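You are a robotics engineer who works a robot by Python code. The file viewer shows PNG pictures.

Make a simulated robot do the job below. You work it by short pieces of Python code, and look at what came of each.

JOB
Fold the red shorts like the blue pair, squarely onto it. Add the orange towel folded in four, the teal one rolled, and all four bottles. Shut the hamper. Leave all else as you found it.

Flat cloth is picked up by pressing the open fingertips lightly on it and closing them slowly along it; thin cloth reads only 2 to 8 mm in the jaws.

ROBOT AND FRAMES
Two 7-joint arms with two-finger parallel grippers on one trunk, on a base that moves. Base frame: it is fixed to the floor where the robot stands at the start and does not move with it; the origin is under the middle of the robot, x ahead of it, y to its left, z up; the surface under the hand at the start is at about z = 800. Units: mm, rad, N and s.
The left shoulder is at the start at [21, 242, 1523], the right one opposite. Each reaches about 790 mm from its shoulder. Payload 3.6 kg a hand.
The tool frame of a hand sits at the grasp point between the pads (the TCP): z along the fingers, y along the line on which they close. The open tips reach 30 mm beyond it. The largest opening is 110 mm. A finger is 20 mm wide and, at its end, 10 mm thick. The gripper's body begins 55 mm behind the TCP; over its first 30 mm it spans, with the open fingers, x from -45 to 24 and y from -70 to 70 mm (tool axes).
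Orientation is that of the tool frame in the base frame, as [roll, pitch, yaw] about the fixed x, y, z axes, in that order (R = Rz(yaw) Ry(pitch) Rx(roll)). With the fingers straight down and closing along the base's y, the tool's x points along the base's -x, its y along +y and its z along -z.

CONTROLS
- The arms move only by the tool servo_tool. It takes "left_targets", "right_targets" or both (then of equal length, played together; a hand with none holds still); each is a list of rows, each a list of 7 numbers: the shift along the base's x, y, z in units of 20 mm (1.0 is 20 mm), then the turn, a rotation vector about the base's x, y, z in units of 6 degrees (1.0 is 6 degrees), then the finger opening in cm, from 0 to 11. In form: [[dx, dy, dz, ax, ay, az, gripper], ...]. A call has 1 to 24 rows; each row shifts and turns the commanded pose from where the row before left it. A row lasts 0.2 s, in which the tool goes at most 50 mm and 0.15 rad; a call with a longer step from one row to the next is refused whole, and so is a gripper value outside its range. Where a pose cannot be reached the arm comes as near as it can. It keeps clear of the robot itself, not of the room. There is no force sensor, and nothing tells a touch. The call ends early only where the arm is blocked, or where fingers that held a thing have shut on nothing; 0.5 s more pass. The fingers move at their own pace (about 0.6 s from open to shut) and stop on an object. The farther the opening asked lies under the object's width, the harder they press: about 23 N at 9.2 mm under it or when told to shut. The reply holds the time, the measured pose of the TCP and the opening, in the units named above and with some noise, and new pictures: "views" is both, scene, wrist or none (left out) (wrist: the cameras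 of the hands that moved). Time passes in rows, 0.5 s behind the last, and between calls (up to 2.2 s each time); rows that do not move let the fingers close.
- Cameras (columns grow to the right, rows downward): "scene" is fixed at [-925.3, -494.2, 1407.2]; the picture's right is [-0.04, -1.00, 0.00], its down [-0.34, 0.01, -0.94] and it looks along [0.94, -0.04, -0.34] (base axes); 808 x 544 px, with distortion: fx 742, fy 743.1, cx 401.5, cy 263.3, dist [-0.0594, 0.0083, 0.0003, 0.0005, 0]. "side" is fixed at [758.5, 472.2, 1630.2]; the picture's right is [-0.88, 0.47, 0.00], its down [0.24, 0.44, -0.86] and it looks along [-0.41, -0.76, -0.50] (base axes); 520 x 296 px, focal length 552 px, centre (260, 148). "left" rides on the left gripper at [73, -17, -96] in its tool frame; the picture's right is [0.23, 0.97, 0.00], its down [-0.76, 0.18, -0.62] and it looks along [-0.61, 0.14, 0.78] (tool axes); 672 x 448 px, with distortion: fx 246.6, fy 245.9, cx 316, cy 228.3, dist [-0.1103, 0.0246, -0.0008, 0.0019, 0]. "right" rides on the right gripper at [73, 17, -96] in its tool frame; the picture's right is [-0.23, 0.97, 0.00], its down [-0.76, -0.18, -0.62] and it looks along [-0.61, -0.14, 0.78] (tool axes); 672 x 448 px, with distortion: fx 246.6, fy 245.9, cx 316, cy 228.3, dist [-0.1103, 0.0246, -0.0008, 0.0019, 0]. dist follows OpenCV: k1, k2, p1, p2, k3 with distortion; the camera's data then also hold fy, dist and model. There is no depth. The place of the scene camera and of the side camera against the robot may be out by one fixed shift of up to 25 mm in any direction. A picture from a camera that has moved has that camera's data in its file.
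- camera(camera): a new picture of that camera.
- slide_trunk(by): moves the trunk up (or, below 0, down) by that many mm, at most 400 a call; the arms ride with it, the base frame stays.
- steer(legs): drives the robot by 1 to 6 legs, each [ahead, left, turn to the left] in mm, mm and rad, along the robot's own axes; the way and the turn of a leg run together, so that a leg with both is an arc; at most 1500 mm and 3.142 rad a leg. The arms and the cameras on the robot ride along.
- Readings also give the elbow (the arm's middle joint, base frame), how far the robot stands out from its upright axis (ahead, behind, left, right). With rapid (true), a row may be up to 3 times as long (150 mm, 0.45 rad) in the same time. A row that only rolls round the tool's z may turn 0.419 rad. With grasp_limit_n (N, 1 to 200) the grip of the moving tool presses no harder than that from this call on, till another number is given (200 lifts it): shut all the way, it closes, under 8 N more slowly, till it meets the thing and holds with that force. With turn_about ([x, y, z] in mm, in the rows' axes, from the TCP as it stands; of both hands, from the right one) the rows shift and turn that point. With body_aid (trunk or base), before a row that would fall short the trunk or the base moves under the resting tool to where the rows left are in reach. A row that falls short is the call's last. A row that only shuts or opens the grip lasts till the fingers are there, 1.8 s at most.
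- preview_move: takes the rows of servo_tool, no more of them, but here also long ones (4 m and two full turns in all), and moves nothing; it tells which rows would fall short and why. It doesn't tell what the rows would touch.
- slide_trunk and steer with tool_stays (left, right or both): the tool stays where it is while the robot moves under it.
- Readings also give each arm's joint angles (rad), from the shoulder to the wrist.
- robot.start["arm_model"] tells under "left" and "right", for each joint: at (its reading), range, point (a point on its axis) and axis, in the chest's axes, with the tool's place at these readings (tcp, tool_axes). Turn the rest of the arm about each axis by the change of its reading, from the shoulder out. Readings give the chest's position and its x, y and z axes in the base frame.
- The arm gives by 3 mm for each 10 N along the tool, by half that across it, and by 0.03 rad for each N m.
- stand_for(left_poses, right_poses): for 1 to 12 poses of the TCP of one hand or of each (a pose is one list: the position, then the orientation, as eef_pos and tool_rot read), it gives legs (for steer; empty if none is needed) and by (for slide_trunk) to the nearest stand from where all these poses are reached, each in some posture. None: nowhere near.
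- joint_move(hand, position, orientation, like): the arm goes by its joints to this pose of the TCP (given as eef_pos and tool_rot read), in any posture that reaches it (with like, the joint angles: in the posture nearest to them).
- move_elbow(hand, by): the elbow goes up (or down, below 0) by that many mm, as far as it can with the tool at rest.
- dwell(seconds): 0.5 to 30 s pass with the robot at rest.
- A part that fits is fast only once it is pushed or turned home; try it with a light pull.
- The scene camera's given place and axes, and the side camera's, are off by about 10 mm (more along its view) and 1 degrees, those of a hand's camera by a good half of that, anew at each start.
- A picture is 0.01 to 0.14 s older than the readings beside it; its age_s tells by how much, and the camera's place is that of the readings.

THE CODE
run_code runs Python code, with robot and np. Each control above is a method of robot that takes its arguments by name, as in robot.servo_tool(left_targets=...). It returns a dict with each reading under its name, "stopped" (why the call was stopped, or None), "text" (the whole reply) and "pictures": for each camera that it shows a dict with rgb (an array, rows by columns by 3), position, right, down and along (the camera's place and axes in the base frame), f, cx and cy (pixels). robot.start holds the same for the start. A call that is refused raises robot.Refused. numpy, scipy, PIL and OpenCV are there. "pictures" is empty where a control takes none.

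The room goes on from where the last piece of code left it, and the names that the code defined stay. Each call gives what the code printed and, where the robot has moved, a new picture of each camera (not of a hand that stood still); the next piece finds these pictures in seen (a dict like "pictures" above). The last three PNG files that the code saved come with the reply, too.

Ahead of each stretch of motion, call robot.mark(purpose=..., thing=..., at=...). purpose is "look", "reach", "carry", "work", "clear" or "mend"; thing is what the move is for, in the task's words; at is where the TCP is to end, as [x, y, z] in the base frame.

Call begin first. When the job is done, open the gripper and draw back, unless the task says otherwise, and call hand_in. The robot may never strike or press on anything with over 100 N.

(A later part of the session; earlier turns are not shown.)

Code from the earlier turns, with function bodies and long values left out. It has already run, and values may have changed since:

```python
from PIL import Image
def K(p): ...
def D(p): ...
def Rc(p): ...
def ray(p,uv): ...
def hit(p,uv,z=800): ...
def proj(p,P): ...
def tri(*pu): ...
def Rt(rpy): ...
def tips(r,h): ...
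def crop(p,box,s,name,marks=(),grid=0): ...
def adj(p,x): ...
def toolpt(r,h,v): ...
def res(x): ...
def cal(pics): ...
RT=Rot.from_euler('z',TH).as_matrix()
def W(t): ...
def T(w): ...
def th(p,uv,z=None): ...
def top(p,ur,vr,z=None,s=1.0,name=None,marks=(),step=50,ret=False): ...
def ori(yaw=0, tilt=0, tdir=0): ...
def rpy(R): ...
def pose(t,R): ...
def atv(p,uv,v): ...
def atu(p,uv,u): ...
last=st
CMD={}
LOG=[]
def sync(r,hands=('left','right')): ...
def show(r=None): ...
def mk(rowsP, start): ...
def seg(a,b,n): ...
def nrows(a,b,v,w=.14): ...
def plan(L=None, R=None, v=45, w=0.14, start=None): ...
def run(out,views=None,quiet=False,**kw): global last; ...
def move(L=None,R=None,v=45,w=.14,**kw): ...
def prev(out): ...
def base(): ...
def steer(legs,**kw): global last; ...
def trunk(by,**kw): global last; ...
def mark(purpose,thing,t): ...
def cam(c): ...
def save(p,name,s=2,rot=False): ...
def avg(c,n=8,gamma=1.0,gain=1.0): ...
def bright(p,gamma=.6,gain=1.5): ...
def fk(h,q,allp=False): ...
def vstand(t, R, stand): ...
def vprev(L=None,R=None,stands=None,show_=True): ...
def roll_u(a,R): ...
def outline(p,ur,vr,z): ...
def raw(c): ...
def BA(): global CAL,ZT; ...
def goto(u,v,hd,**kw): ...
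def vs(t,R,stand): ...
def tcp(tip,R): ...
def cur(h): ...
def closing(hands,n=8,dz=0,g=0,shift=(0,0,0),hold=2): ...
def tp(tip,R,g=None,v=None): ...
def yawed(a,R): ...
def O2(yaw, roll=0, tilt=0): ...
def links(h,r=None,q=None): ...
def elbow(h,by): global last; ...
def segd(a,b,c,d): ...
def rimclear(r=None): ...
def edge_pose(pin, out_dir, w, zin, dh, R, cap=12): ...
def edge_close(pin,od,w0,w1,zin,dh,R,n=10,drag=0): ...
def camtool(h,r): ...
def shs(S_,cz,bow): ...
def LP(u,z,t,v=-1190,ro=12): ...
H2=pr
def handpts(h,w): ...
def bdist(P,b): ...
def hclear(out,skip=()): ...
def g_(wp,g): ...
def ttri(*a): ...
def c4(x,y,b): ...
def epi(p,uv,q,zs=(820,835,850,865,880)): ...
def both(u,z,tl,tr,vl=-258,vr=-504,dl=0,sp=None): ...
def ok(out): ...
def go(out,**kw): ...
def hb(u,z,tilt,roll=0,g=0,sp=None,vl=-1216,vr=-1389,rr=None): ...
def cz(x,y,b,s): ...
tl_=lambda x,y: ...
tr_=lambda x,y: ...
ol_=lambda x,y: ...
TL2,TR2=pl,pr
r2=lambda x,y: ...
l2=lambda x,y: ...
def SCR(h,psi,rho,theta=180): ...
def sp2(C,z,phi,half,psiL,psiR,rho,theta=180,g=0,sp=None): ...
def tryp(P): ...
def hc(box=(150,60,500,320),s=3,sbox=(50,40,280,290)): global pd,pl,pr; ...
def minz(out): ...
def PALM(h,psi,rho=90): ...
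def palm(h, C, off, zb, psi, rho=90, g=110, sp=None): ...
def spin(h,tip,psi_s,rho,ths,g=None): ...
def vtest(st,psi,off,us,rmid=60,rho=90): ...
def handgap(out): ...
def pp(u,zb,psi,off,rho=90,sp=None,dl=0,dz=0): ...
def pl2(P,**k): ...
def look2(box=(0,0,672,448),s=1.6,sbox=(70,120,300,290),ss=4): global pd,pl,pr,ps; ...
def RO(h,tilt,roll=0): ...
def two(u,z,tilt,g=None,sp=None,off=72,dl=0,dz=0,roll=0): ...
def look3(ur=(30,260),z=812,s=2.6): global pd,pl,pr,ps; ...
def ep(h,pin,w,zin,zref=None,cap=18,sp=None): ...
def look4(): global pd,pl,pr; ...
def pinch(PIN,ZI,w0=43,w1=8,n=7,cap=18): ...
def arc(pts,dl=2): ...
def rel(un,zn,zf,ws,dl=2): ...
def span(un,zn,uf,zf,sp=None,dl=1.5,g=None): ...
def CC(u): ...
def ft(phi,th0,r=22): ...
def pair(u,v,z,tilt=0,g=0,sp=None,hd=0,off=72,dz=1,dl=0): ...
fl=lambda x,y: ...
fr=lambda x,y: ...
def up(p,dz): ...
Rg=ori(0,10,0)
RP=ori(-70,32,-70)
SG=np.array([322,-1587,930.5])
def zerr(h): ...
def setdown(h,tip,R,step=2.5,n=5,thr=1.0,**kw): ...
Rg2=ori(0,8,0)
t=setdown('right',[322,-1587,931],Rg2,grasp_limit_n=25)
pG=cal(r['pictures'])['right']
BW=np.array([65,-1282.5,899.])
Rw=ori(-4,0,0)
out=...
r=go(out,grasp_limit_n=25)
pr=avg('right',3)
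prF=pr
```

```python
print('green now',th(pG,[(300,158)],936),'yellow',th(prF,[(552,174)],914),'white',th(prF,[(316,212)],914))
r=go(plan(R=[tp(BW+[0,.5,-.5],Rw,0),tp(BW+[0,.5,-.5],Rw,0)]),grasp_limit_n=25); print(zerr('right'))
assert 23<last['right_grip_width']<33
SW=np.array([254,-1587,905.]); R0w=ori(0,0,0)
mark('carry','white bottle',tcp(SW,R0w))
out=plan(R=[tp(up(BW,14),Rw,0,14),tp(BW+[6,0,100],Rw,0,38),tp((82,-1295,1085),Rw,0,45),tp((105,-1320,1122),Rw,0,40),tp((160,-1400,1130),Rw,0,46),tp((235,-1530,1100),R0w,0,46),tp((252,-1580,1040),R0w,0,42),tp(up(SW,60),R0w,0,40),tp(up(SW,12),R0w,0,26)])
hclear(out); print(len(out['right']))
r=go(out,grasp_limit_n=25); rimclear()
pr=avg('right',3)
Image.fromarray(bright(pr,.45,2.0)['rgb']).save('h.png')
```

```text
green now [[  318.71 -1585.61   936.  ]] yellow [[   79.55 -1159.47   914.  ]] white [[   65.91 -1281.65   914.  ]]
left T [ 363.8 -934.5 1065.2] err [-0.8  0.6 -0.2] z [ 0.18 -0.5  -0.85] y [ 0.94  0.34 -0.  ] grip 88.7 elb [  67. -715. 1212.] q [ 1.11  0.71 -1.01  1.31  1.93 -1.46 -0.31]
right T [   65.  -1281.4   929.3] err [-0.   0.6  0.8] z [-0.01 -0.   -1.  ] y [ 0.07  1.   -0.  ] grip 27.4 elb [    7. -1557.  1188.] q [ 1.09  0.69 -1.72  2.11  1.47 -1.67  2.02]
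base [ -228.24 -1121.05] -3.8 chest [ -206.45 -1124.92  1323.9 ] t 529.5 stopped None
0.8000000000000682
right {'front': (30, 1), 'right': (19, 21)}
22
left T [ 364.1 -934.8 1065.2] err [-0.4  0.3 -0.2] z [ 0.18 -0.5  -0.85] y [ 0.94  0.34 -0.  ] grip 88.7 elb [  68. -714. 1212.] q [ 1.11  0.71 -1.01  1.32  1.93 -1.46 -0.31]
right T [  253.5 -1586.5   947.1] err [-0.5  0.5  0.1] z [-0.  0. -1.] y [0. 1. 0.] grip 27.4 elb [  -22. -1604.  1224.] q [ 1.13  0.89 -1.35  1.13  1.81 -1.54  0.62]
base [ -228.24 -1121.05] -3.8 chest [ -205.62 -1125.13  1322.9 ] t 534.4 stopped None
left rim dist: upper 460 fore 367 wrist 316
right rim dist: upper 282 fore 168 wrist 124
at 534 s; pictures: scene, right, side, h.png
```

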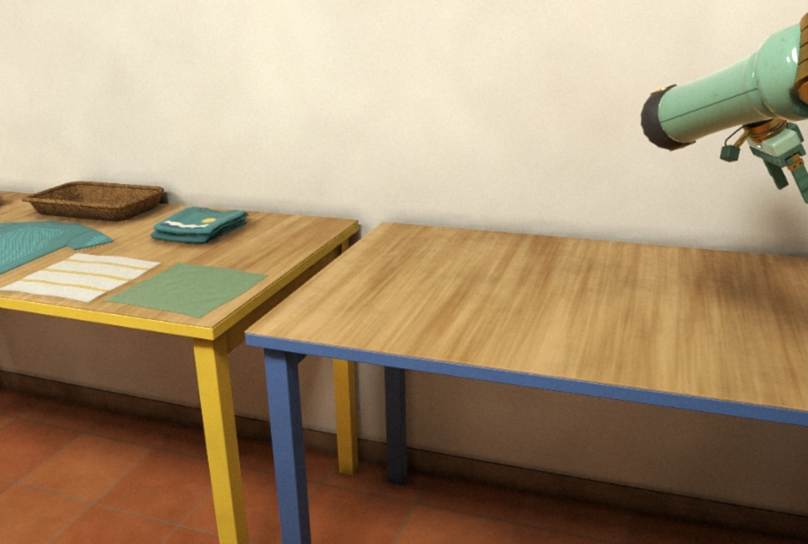

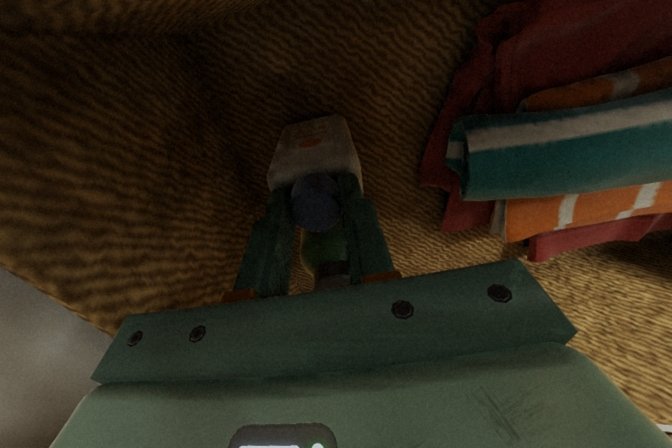

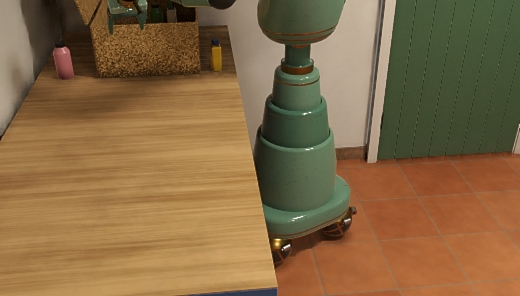

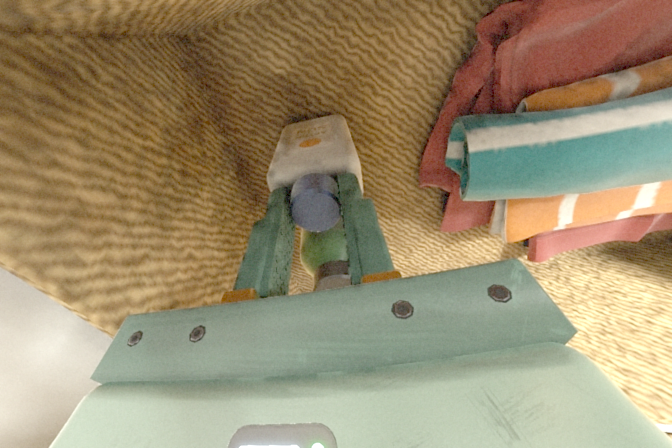

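```python
t=setdown('right',[254,-1587,904],R0w,step=2.2,grasp_limit_n=25); assert t is not None
mark('clear','white bottle',(250,-1580,1040))
r=go(plan(R=[tp(up(t,1.5),R0w,37),tp(up(t,3),R0w,48),tp(up(t,28),R0w,50,25),tp((248,-1575,1005),R0w,50,40)]),quiet=True,views='wrist')
pG=cal(r['pictures'])['right']
BY=np.array([79.5,-1161,899.]); Ry=ori(0,0,0)
mark('reach','yellow bottle',tcp(BY,Ry))
out=plan(R=[tp((200,-1470,1035),Ry,50,48),tp((110,-1225,1035),Ry,50,48),tp((83,-1170,990),Ry,50,38),tp(up(BY,30),Ry,50,32),tp(BY,Ry,48,16)]); hclear(out)
r=go(out,grasp_limit_n=25)
pr=avg('right',3)
crop(bright(pr,.55,1.3),(200,40,440,320),3,'h.png',grid=20)
Image.fromarray(bright(pG,.45,2.0)['rgb']).save('d.png')
```

```text
904.0 1.4 27.4
right {'front': (17, 15), 'left': (18, 15)}
left T [ 363.9 -934.4 1065.2] err [-0.7  0.7 -0.2] z [ 0.18 -0.5  -0.85] y [ 0.94  0.34 -0.  ] grip 88.7 elb [  67. -715. 1212.] q [ 1.11  0.71 -1.01  1.31  1.93 -1.46 -0.31]
right T [   78.8 -1160.2   929.3] err [-0.7  0.8  0.3] z [-0. -0. -1.] y [ 0.  1. -0.] grip 48.3 elb [   63. -1444.  1175.] q [ 1.14  0.28 -1.75  1.87  1.56 -1.72  2.13]
base [ -228.24 -1121.05] -3.8 chest [ -206.21 -1124.72  1323.8 ] t 540.0 stopped None
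at 540 s; pictures: scene, right, side, h.png, d.png
```

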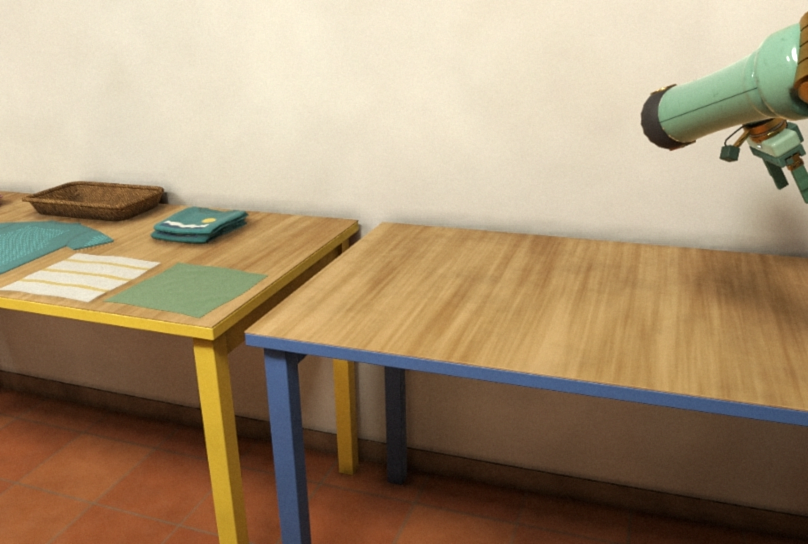

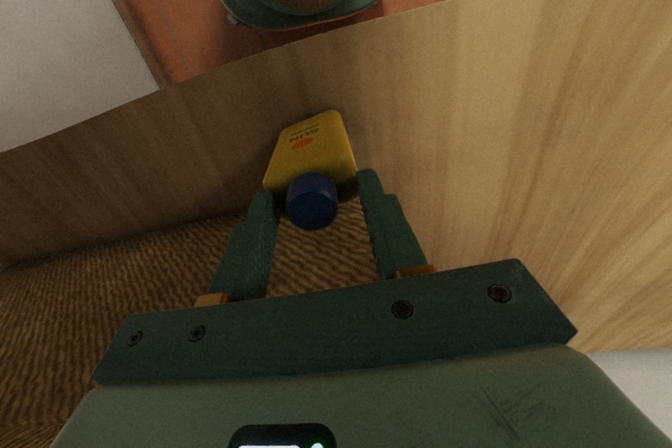

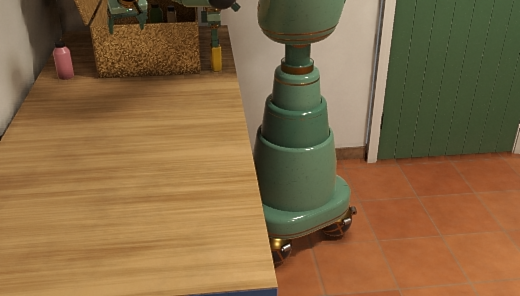

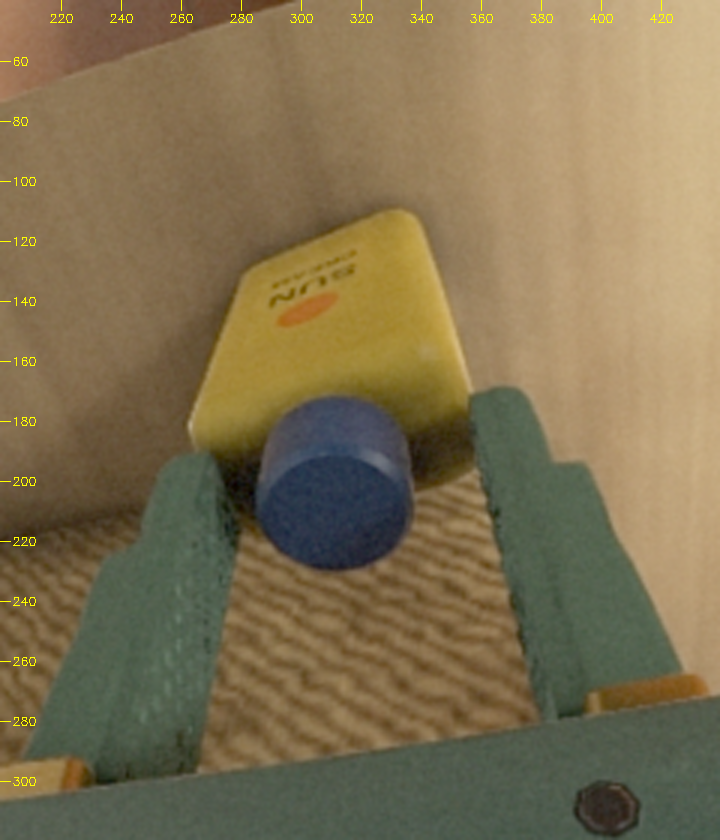

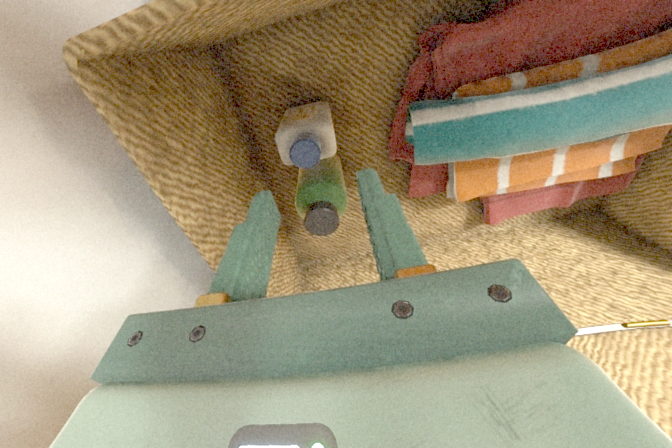

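```python
print('white now',th(pG,[(305,154)],920.5))
BY=np.array([79.5,-1163.3,898.7])
r=go(plan(R=[tp(BY,Ry,0),tp(BY,Ry,0)]),grasp_limit_n=25); print(zerr('right'))
assert 23<last['right_grip_width']<33
SY=np.array([200,-1586,904.]); R0y=ori(-6,0,0)
mark('carry','yellow bottle',tcp(SY,R0y))
out=plan(R=[tp(up(BY,14),Ry,0,14),tp(BY+[2,0,100],Ry,0,38),tp((88,-1178,1085),Ry,0,45),tp((108,-1215,1122),Ry,0,42),tp((175,-1380,1128),Ry,0,48),tp((205,-1520,1110),R0y,0,48),tp((202,-1578,1050),R0y,0,42),tp(up(SY,60),R0y,0,40),tp(up(SY,12),R0y,0,26)])
hclear(out); print(len(out['right']))
r=go(out,grasp_limit_n=25); rimclear()
pr=avg('right',3)
Image.fromarray(bright(pr,.45,2.0)['rgb']).save('h.png')
```

```text
white now [[  255.05 -1585.37   920.5 ]]
left T [ 363.9 -934.4 1065.2] err [-0.7  0.7 -0.2] z [ 0.18 -0.5  -0.85] y [ 0.94  0.34 -0.  ] grip 88.7 elb [  67. -715. 1212.] q [ 1.11  0.71 -1.01  1.31  1.93 -1.46 -0.31]
right T [   79.4 -1162.7   928.6] err [-0.1  0.6 -0.1] z [-0.  0. -1.] y [0. 1. 0.] grip 27.0 elb [   61. -1447.  1174.] q [ 1.14  0.29 -1.75  1.87  1.55 -1.72  2.12]
base [ -228.24 -1121.05] -3.8 chest [ -206.17 -1124.81  1323.8 ] t 540.7 stopped None
-0.09999999999990905
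right {'front': (17, 0), 'left': (19, 0), 'right': (17, 22)}
23
left T [ 364.  -934.7 1065.2] err [-0.6  0.3 -0.2] z [ 0.18 -0.5  -0.85] y [ 0.94  0.34 -0.  ] grip 88.7 elb [  68. -714. 1211.] q [ 1.11  0.71 -1.01  1.32  1.94 -1.46 -0.3 ]
right T [  199.4 -1585.7   946.2] err [-0.6  0.3  0.2] z [-0.  0. -1.] y [0.11 0.99 0.  ] grip 27.0 elb [  -69. -1637.  1234.] q [ 1.06  1.07 -1.36  1.42  1.78 -1.49  0.83]
base [ -228.24 -1121.05] -3.8 chest [ -205.92 -1125.46  1322.1 ] t 545.7 stopped None
left rim dist: upper 459 fore 366 wrist 315
right rim dist: upper 318 fore 155 wrist 107
at 546 s; pictures: scene, right, side, h.png
```

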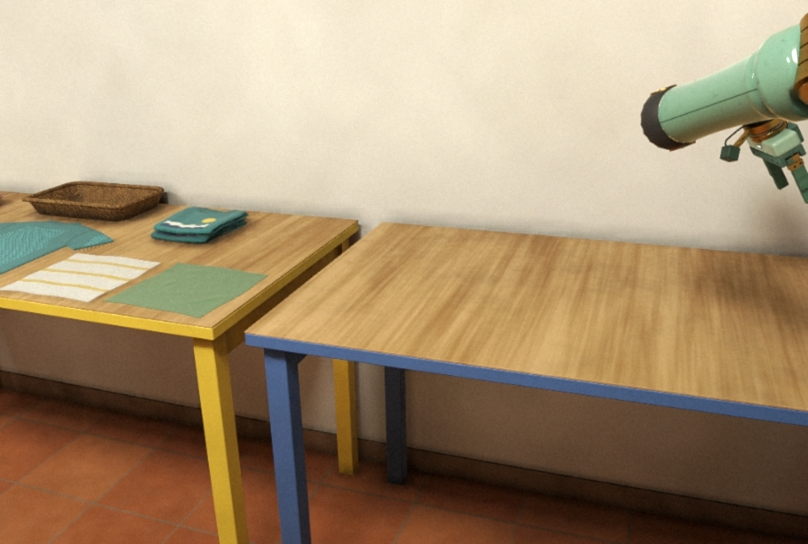

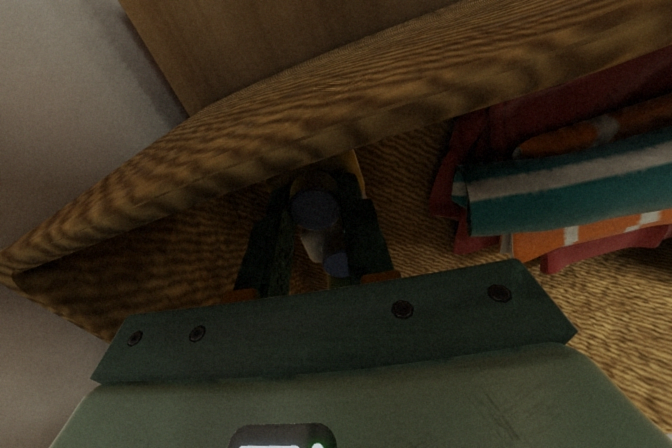

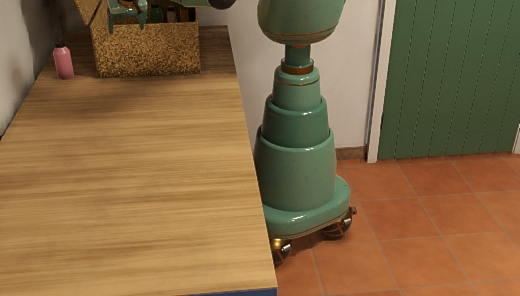

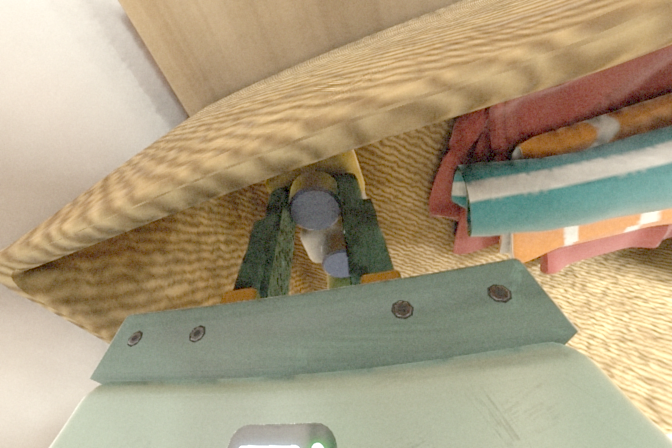

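```python
tY=setdown('right',[200,-1586,903.7],R0y,step=2.2,grasp_limit_n=25); print(tY)
cands=[]
def consider(nm,p):
    try:
        if 'rgb' not in p or 'position' not in p: return
        uv=proj(p,W(np.array([[610,-1400,1350.]])))[0]; h,w=p['rgb'].shape[:2]
        if -10<uv[0]<w+10 and -10<uv[1]<h+10: cands.append((nm,p,uv.round(),round(float(np.linalg.norm(T(p['position'])-[610,-1400,1350])))))
    except Exception as e: pass
for k,v_ in list(globals().items()):
    if isinstance(v_,dict):
        consider(k,v_)
        for k2,v2 in list(v_.items()):
            if isinstance(v2,dict): consider(k+'.'+str(k2),v2)
for i,r_ in enumerate(LOG+[robot.start]):
    for c,p in (r_.get('pictures') or {}).items():
        try: consider('LOG%d.%s'%(i,c),cal({c:p})[c])
        except Exception as e: pass
for c in cands: print(c[0],c[2],c[3],c[1]['rgb'].shape)
```

```text
903.7 1.7 27.0
[  200.  -1586.    903.7]
seen.left [288. 421.] 684 (448, 672, 3)
pl [284. 422.] 680 (448, 672, 3)
H2 [ 26. 258.] 326 (448, 672, 3)
TR2 [ 49. 350.] 1260 (448, 672, 3)
plD [284. 422.] 680 (448, 672, 3)
at 546 s; pictures: scene, right, side
```

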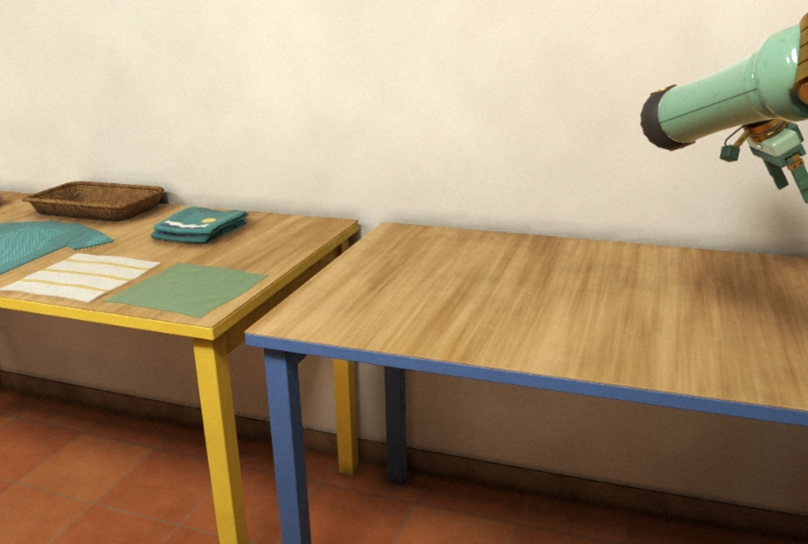

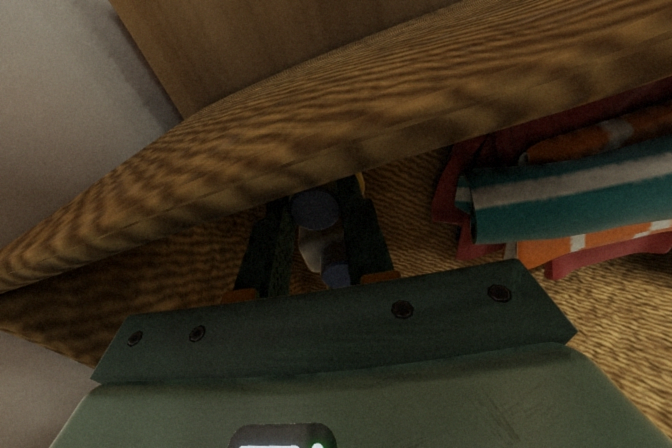

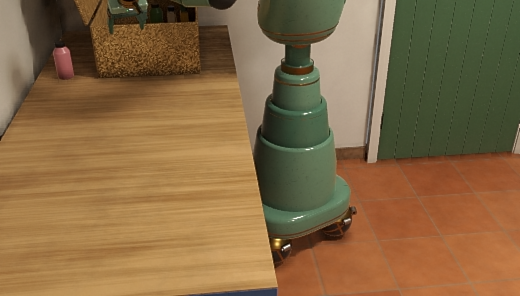

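```python
Image.fromarray(bright(H2,.65,1.2)['rgb']).resize((1344,896),Image.BICUBIC).save('h.png')
crop(bright(TR2,.65,1.2),(0,200,200,448),4,'d.png',grid=20)
print(T(H2['position']),T(TR2['position']))
```

```text
[  299.29 -1490.49  1386.28] [ 281.25 -274.75  887.13]
at 546 s; pictures: h.png, d.png
```

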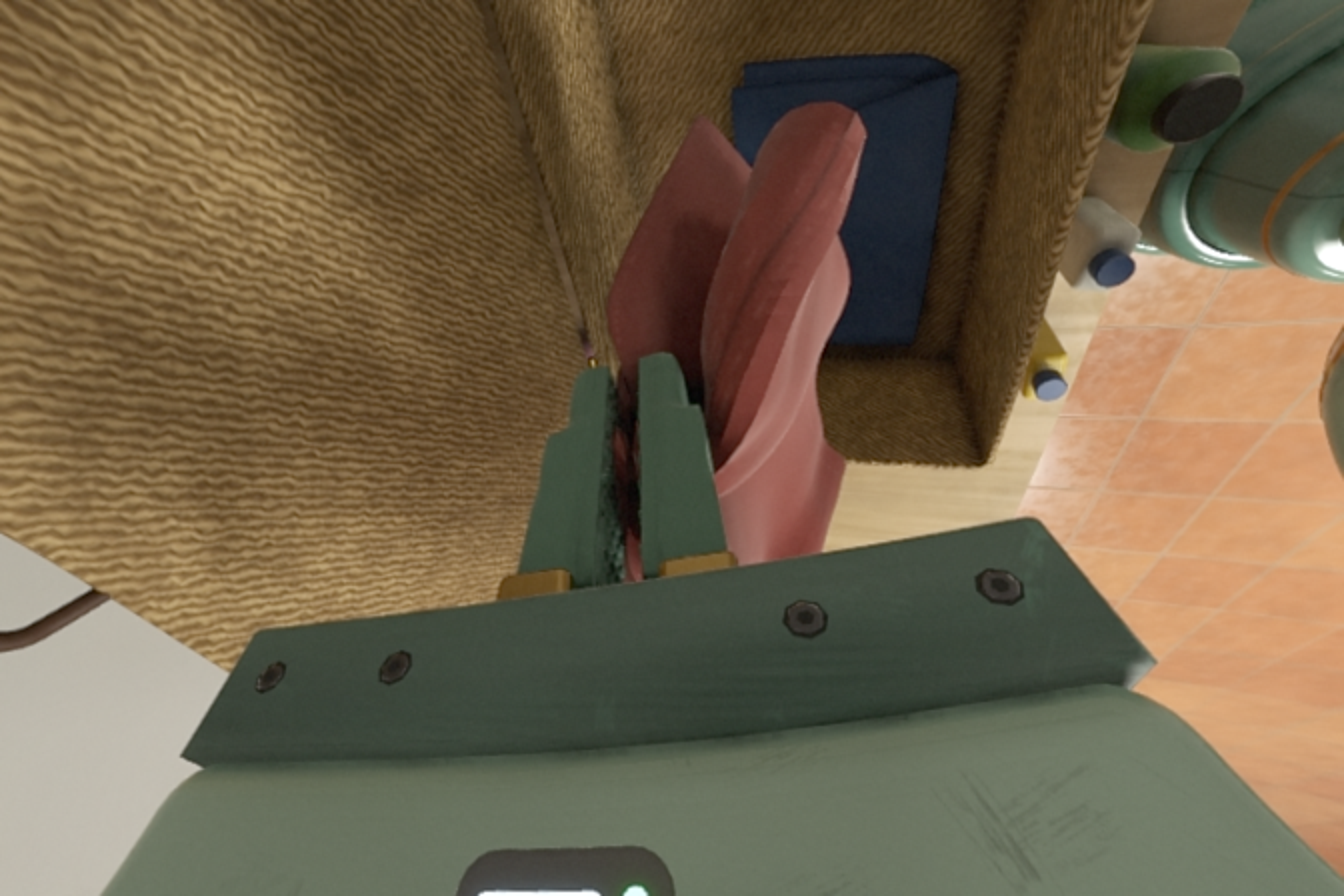

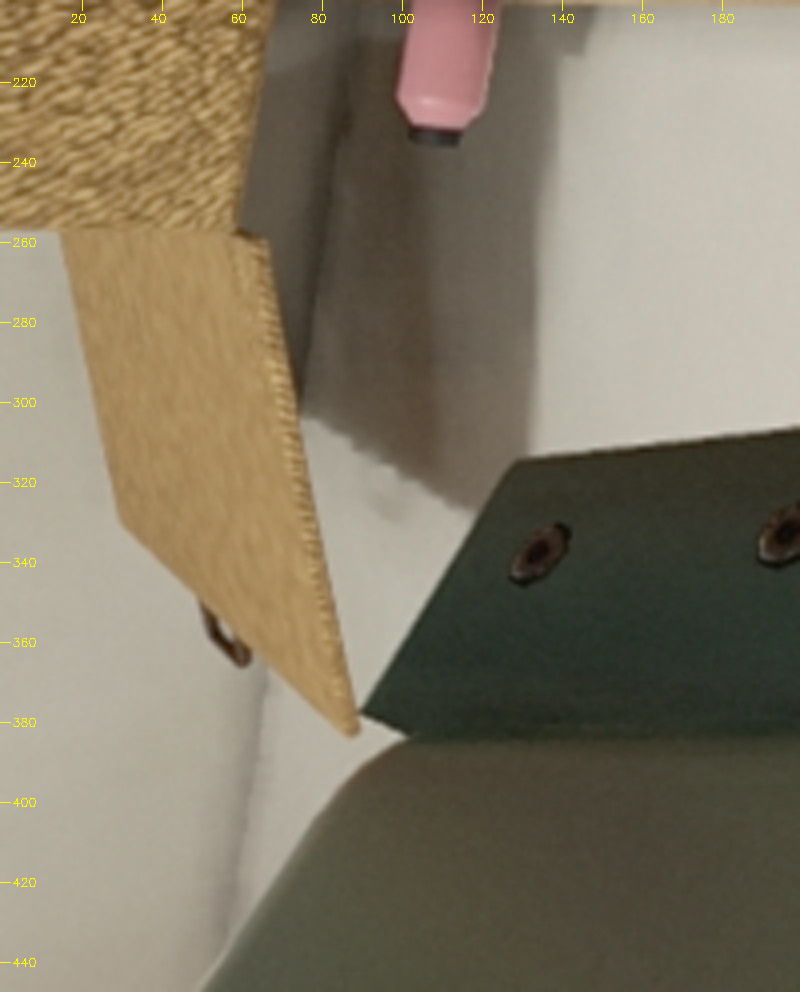

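```python
print('left edge',atv(TR2,[(85,384),(89,382),(59.5,259),(66,259),(59,256.5)],-1123))
print('right top',atv(TR2,[(30,330)],-1678))
print('handle',[atv(TR2,[p],v).round(0) for p,v in(((50,351),-1450),((53,358.5),-1440),((60.5,364.5),-1355),((61,361),-1345))])
for u in(595,605,615,625): print(u,atu(H2,[(0,267),(53,297),(114,335),(50,299),(20,317),(0,321)],u).round(0).tolist())
print('side lid',atv(avg('side',4),[(84,24.5),(87.5,24),(73.5,0),(77,0),(89.5,25.5)],-1123).round(0))
```

```text
left edge [[  617.12 -1123.    1361.09]
 [  626.45 -1123.    1359.15]
 [  520.56 -1123.     996.15]
 [  534.18 -1123.     995.81]
 [  518.69 -1123.     989.62]]
right top [[  622.85 -1678.    1359.94]]
handle [array([[  626., -1450.,  1373.]]), array([[  635., -1440.,  1400.]]), array([[  631., -1355.,  1390.]]), array([[  627., -1345.,  1374.]])]
595 [[595.0, -1409.0, 1366.0], [595.0, -1364.0, 1365.0], [595.0, -1287.0, 1364.0], [595.0, -1365.0, 1367.0], [595.0, -1369.0, 1388.0], [595.0, -1377.0, 1395.0]]
605 [[605.0, -1406.0, 1365.0], [605.0, -1360.0, 1364.0], [605.0, -1280.0, 1364.0], [605.0, -1360.0, 1367.0], [605.0, -1365.0, 1388.0], [605.0, -1373.0, 1395.0]]
615 [[615.0, -1404.0, 1364.0], [615.0, -1356.0, 1363.0], [615.0, -1273.0, 1363.0], [615.0, -1356.0, 1366.0], [615.0, -1361.0, 1388.0], [615.0, -1369.0, 1396.0]]
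625 [[625.0, -1401.0, 1364.0], [625.0, -1351.0, 1363.0], [625.0, -1266.0, 1362.0], [625.0, -1352.0, 1365.0], [625.0, -1357.0, 1388.0], [625.0, -1365.0, 1396.0]]
side lid [[  531. -1123.  1001.]
 [  519. -1123.  1002.]
 [  552. -1123.  1087.]
 [  540. -1123.  1087.]
 [  513. -1123.   996.]]
at 546 s; pictures: none, as the robot has not moved
```

```python
HG=np.array([513.,996.])
def lidp(a,r,v,n=6.):
    # point at radius r along the lid (angle a deg from shut), n mm toward its outer face
    a=np.radians(a); e=np.array([-np.cos(a),np.sin(a)]); nn=np.array([np.sin(a),np.cos(a)])
    q=HG+r*e+n*nn; return np.array([q[0],v,q[1]])
def lidR(a,flip=1,az=0):
    a=np.radians(a); e=np.array([-np.cos(a),0,np.sin(a)]); nn=np.array([np.sin(a),0,np.cos(a)])
    z=np.array([0,-1.,0])*np.cos(np.radians(az))-e*np.sin(np.radians(az)); y=flip*nn; x=np.cross(y,z)
    return RT@np.c_[x,y,z]
def dpk(R): return (RT.T@R)[:,2]
PK=np.array([631,-1155,876.]); RS=ori(-85,32,-85); SP=np.array([418,-1580,882.5])
way=[tp(PK+[-25,100,60],RP),tp(PK+15*dpk(RP),RP),tp(PK+[-30,95,60],RP),tp((440,-1060,1090),RP),tp((420,-1300,1090),RS),tp((418,-1570,1000),RS),tp(SP+15*dpk(RS),RS),tp((410,-1480,1030),RS),tp((420,-1100,1150),ori(-88,60,-88))]
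for fl_ in(1,-1):
    w2=way+[tp(lidp(105,260,-1080),lidR(105,fl_))]+[tp(lidp(a,260,-1150),lidR(a,fl_)) for a in(105,80,55,30,3)]+[tp(lidp(3,260,-1080),lidR(3,fl_))]
    print(fl_,(RT.T@lidR(105,fl_))[:,0].round(2)); vprev(w2,None,stands=(-160,-1145,-60,1260))
pd=avg('side',3); b=base()
for y in(50,60,70,75,85,95,105,120,135): print(y,atv(pd,[(296,y)],b[1]).round())
crop(bright(pd,.8,1.1),(230,0,370,200),5,'d.png',grid=10)
```

```text
1 [-0.26 -0.   -0.97]
left hand would fall short: row 15 (row 15: the arm would meet the robot's body; short by 73.0 mm and 0.297 rad; another posture of the arm reaches the last pose; with body_aid the robot looks for a place from which the rows are in reach)
-1 [0.26 0.   0.97]
left hand would fall short: row 13, 14, 15, 16 (row 13: joint 5, 7 at its end (1 is at the shoulder); short by 38.0 mm and 0.157 rad; another posture of the arm reaches the last pose; with body_aid the robot looks for a place from which the rows are in reach)
50 [[ -222. -1121.   877.]]
60 [[ -223. -1121.   837.]]
70 [[ -225. -1121.   797.]]
75 [[ -225. -1121.   777.]]
85 [[ -227. -1121.   735.]]
95 [[ -228. -1121.   692.]]
105 [[ -230. -1121.   649.]]
120 [[ -232. -1121.   582.]]
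135 [[ -234. -1121.   513.]]
at 546 s; pictures: scene, side, d.png
```

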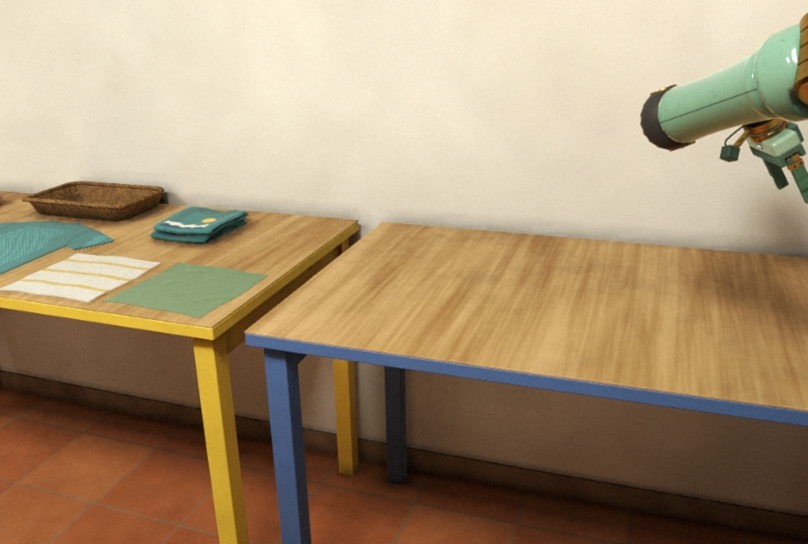

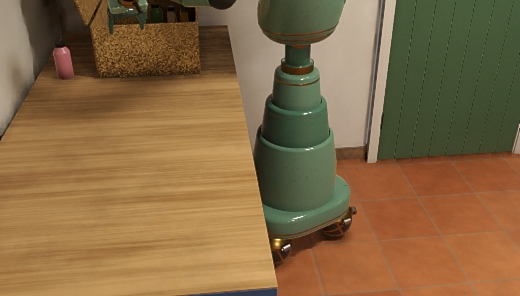

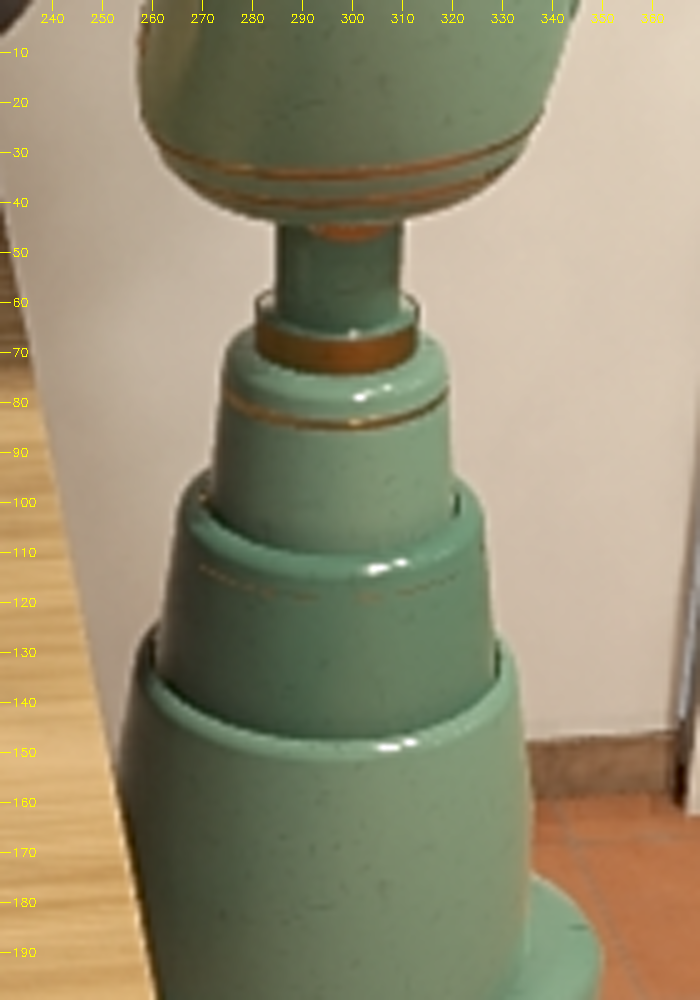

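```python
mark('clear','yellow bottle',(125,-1270,1085))
r=go(plan(R=[tp(up(tY,1.5),R0y,37),tp(up(tY,3),R0y,48),tp(up(tY,28),R0y,50,25),tp((202,-1575,1008),R0y,50,40)]),quiet=True,views='wrist')
pG=cal(r['pictures'])['right']
out=plan(R=[tp((185,-1490,1045),ori(10,0,0),50,46),tp((125,-1270,1060),ori(50,0,0),50,46)]); hclear(out)
r=go(out)
Image.fromarray(bright(pG,.45,2.0)['rgb']).save('d.png')
b=base(); e=T(last['right_elbow'])[:2]-b[:2]; print('elbow radius',np.linalg.norm(e))
assert np.linalg.norm(e)<510
mark('reach','pink bottle',PK)
r=goto(-162,-1143,-60,tool_stays='left')
print(r['text'][:200])
```

```text
right {'front': (44, 0)}
left T [ 363.7 -935.1 1065.4] err [-0.8 -0.1 -0. ] z [ 0.18 -0.5  -0.85] y [ 0.94  0.34 -0.  ] grip 88.7 elb [  68. -714. 1211.] q [ 1.11  0.71 -1.01  1.32  1.94 -1.46 -0.3 ]
right T [  124.4 -1268.7  1090.1] err [-0.6  1.3  0.1] z [ 0. -0. -1.] y [-0.77  0.64 -0.  ] grip 50.9 elb [   49. -1546.  1266.] q [ 1.41  0.64 -1.47  2.12  2.07 -2.01  1.2 ]
base [ -228.2  -1121.15] -3.8 chest [ -205.94 -1125.68  1322.4 ] t 549.9 stopped None
elbow radius 507.3117877597562
left T [ 363.2 -933.1 1064.9] err [0. 0. 0.] z [ 0.18 -0.5  -0.85] y [ 0.94  0.34 -0.  ] grip 88.7 elb [ 128. -767. 1423.] q [ 1.15  2.55 -1.97  2.09  2.6  -0.6  -1.25]
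right T [  -84.3 -1516.8  1090.1] err [0. 0. 0.] z [-0. -0. -1.] y [ 0.1   0.99 -0.  ] grip 50.9 elb [ -359. -1609.  1266.] q [ 1.4   0.64 -1.47  2.12  2.07 -2.01  1.2 ]
base [ -158.98 -1145.72] -59.6 chest [ -149.7  -1162.39  1322.8 ] t 558.3 stopped None
time: 558.3
left_eef_pos: [338.6, -1239.6, 1064.9]
left_tool_rot: [-3.141, 0.564, 1.548]
left_grip_width: 88.7
left_joint angles: [1.15, 2.546, -1.965, 2.086, 2.601, -0.604, -1.251]
left_elbow: [179.8
at 558 s; pictures: scene, right, side, d.png
```

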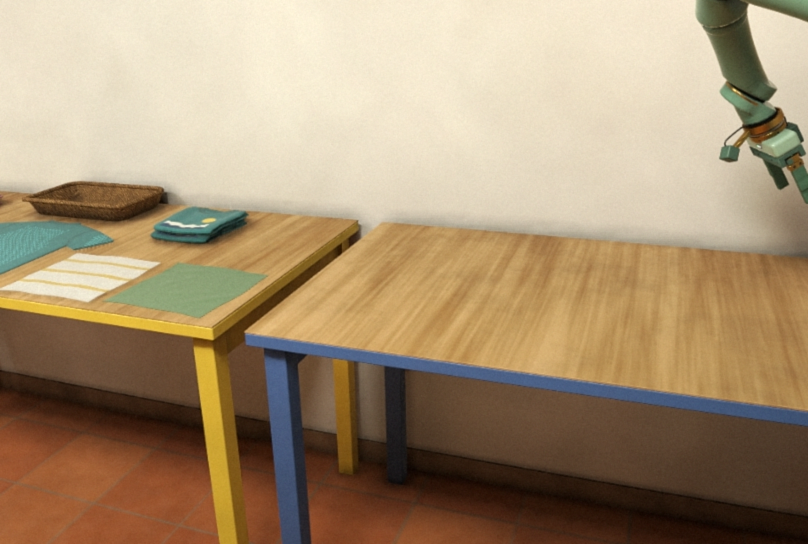

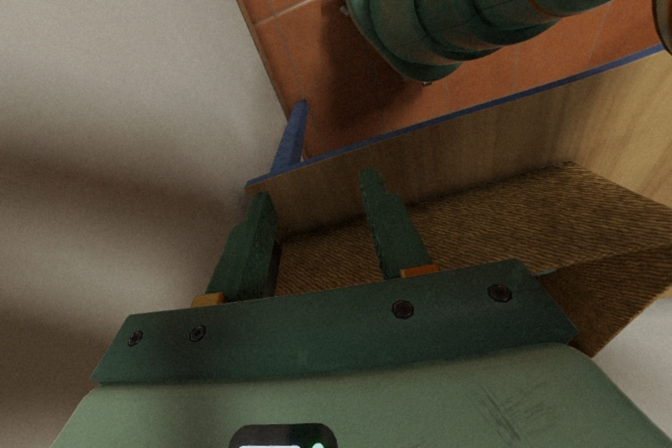

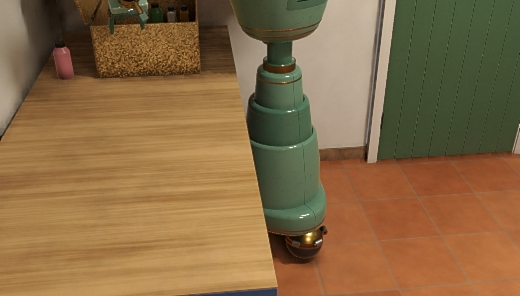

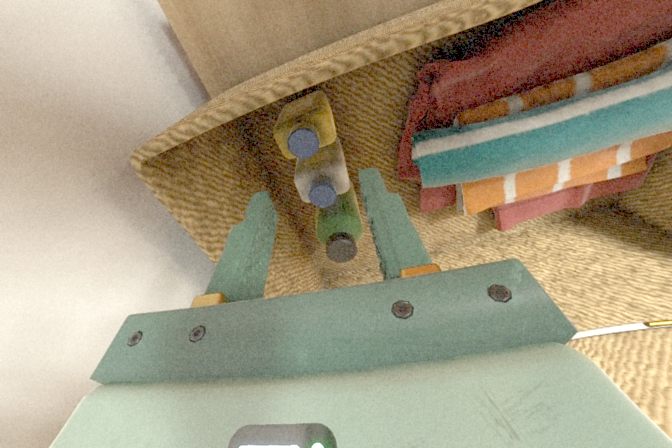

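```python
mark('reach','pink bottle',PK)
r=trunk(-62)
pre=PK+[-34,95,25]
out=plan(L=[tp((520,-1000,945),RP,88),tp(pre,RP,88)]); prev(out); hclear(out)
out2=plan(L=[tp((520,-1000,945),RP,88),tp(pre,RP,88),tp(PK+15*dpk(RP),RP),tp(PK+[-30,95,60],RP),tp((440,-1060,1090),RP),tp((420,-1300,1090),RS),tp((418,-1570,1000),RS),tp(SP+15*dpk(RS),RS)]); prev(out2)
```

```text
left T [ 362.9 -932.4 1003.5] err [0. 0. 0.] z [ 0.18 -0.5  -0.85] y [0.94 0.34 0.  ] grip 88.7 elb [ 132. -781. 1370.] q [ 1.15  2.56 -1.99  2.08  2.7  -0.6  -1.37]
right T [  -84.7 -1517.   1028.7] err [0. 0. 0.] z [-0. -0. -1.] y [ 0.11  0.99 -0.  ] grip 50.9 elb [ -348. -1626.  1272.] q [ 1.73  0.63 -1.79  2.17  2.01 -1.67  1.1 ]
base [ -158.98 -1145.72] -59.6 chest [ -143.71 -1172.83  1262.3 ] t 559.6 stopped None
every row is in reach
left {'back': (54, 6), 'left': (54, 6)}
every row is in reach
at 560 s; pictures: scene, right, left, side
```

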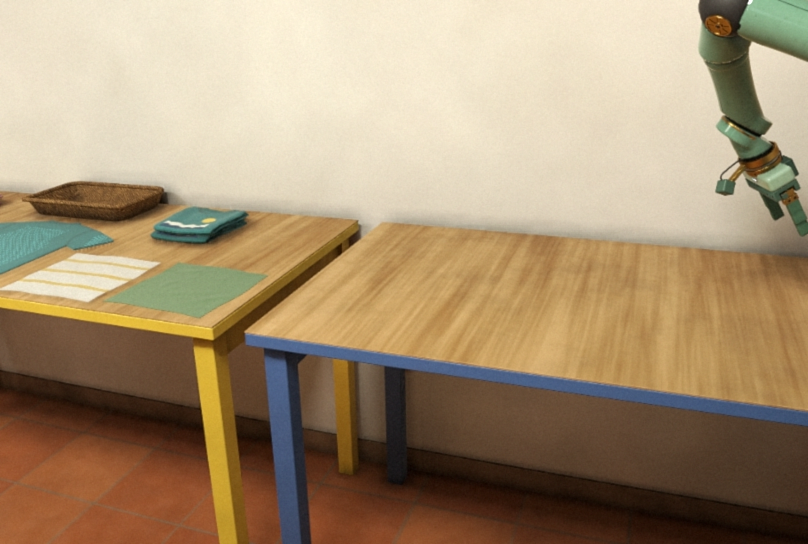

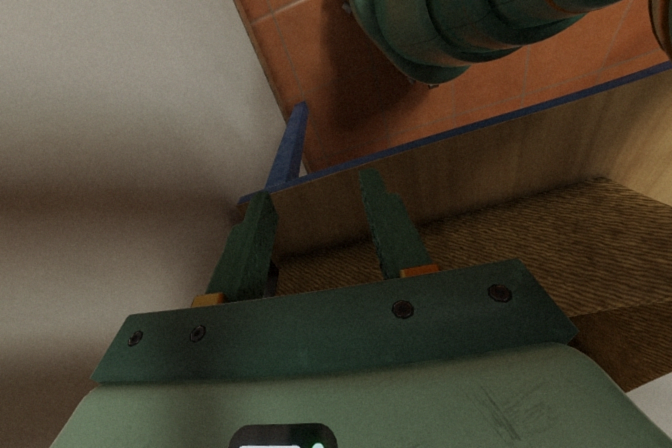

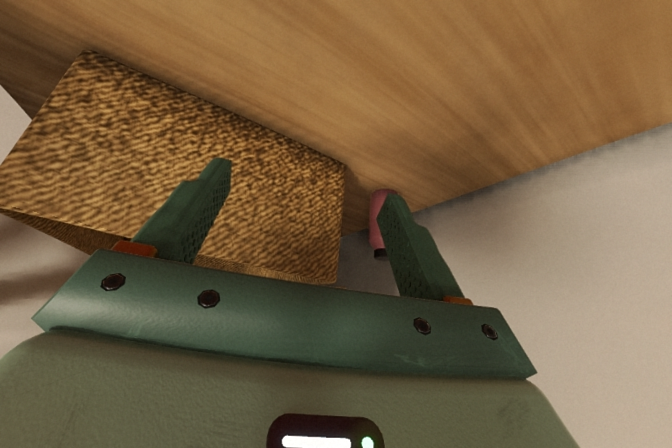

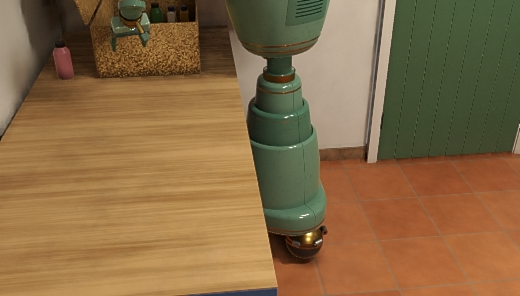

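```python
plH=avg('left',3)
r=go(out,grasp_limit_n=20)
pl=plI=avg('left',3); pd=avg('side',4)
mk_=proj(pl,W(np.array([[631,-1155,797],[631,-1155,893],[631,-1155,930],[515,-1122,797],[515,-1122,993]])))
crop(bright(pl,.65,1.2),(130,60,530,330),3,'h.png',grid=20,marks=mk_)
crop(bright(pd,.8,1.1),(30,0,130,100),8,'d.png',grid=10)
print(links('left').round())
```

```text
left T [  592.2 -1046.1   926.3] err [ 0.7 -1.1 -0.1] z [ 0.18 -0.5  -0.85] y [ 0.94  0.35 -0.  ] grip 88.7 elb [ 327. -882. 1248.] q [ 1.54  1.76 -2.13  1.22  2.74 -0.78 -1.09]
right T [  -84.1 -1517.5  1028.2] err [ 0.6 -0.5 -0.5] z [-0. -0. -1.] y [ 0.1   0.99 -0.  ] grip 50.9 elb [ -348. -1625.  1271.] q [ 1.73  0.63 -1.79  2.17  2.02 -1.67  1.1 ]
base [ -158.98 -1145.72] -59.6 chest [ -143.33 -1173.54  1261.5 ] t 561.5 stopped None
[[   17. -1103.  1260.]
 [   76. -1069.  1260.]
 [  147. -1008.  1262.]
 [  327.  -882.  1248.]
 [  412.  -888.  1202.]
 [  558.  -951.  1088.]
 [  568.  -978.  1041.]
 [  592. -1045.   927.]]
at 561 s; pictures: scene, left, side, h.png, d.png
```

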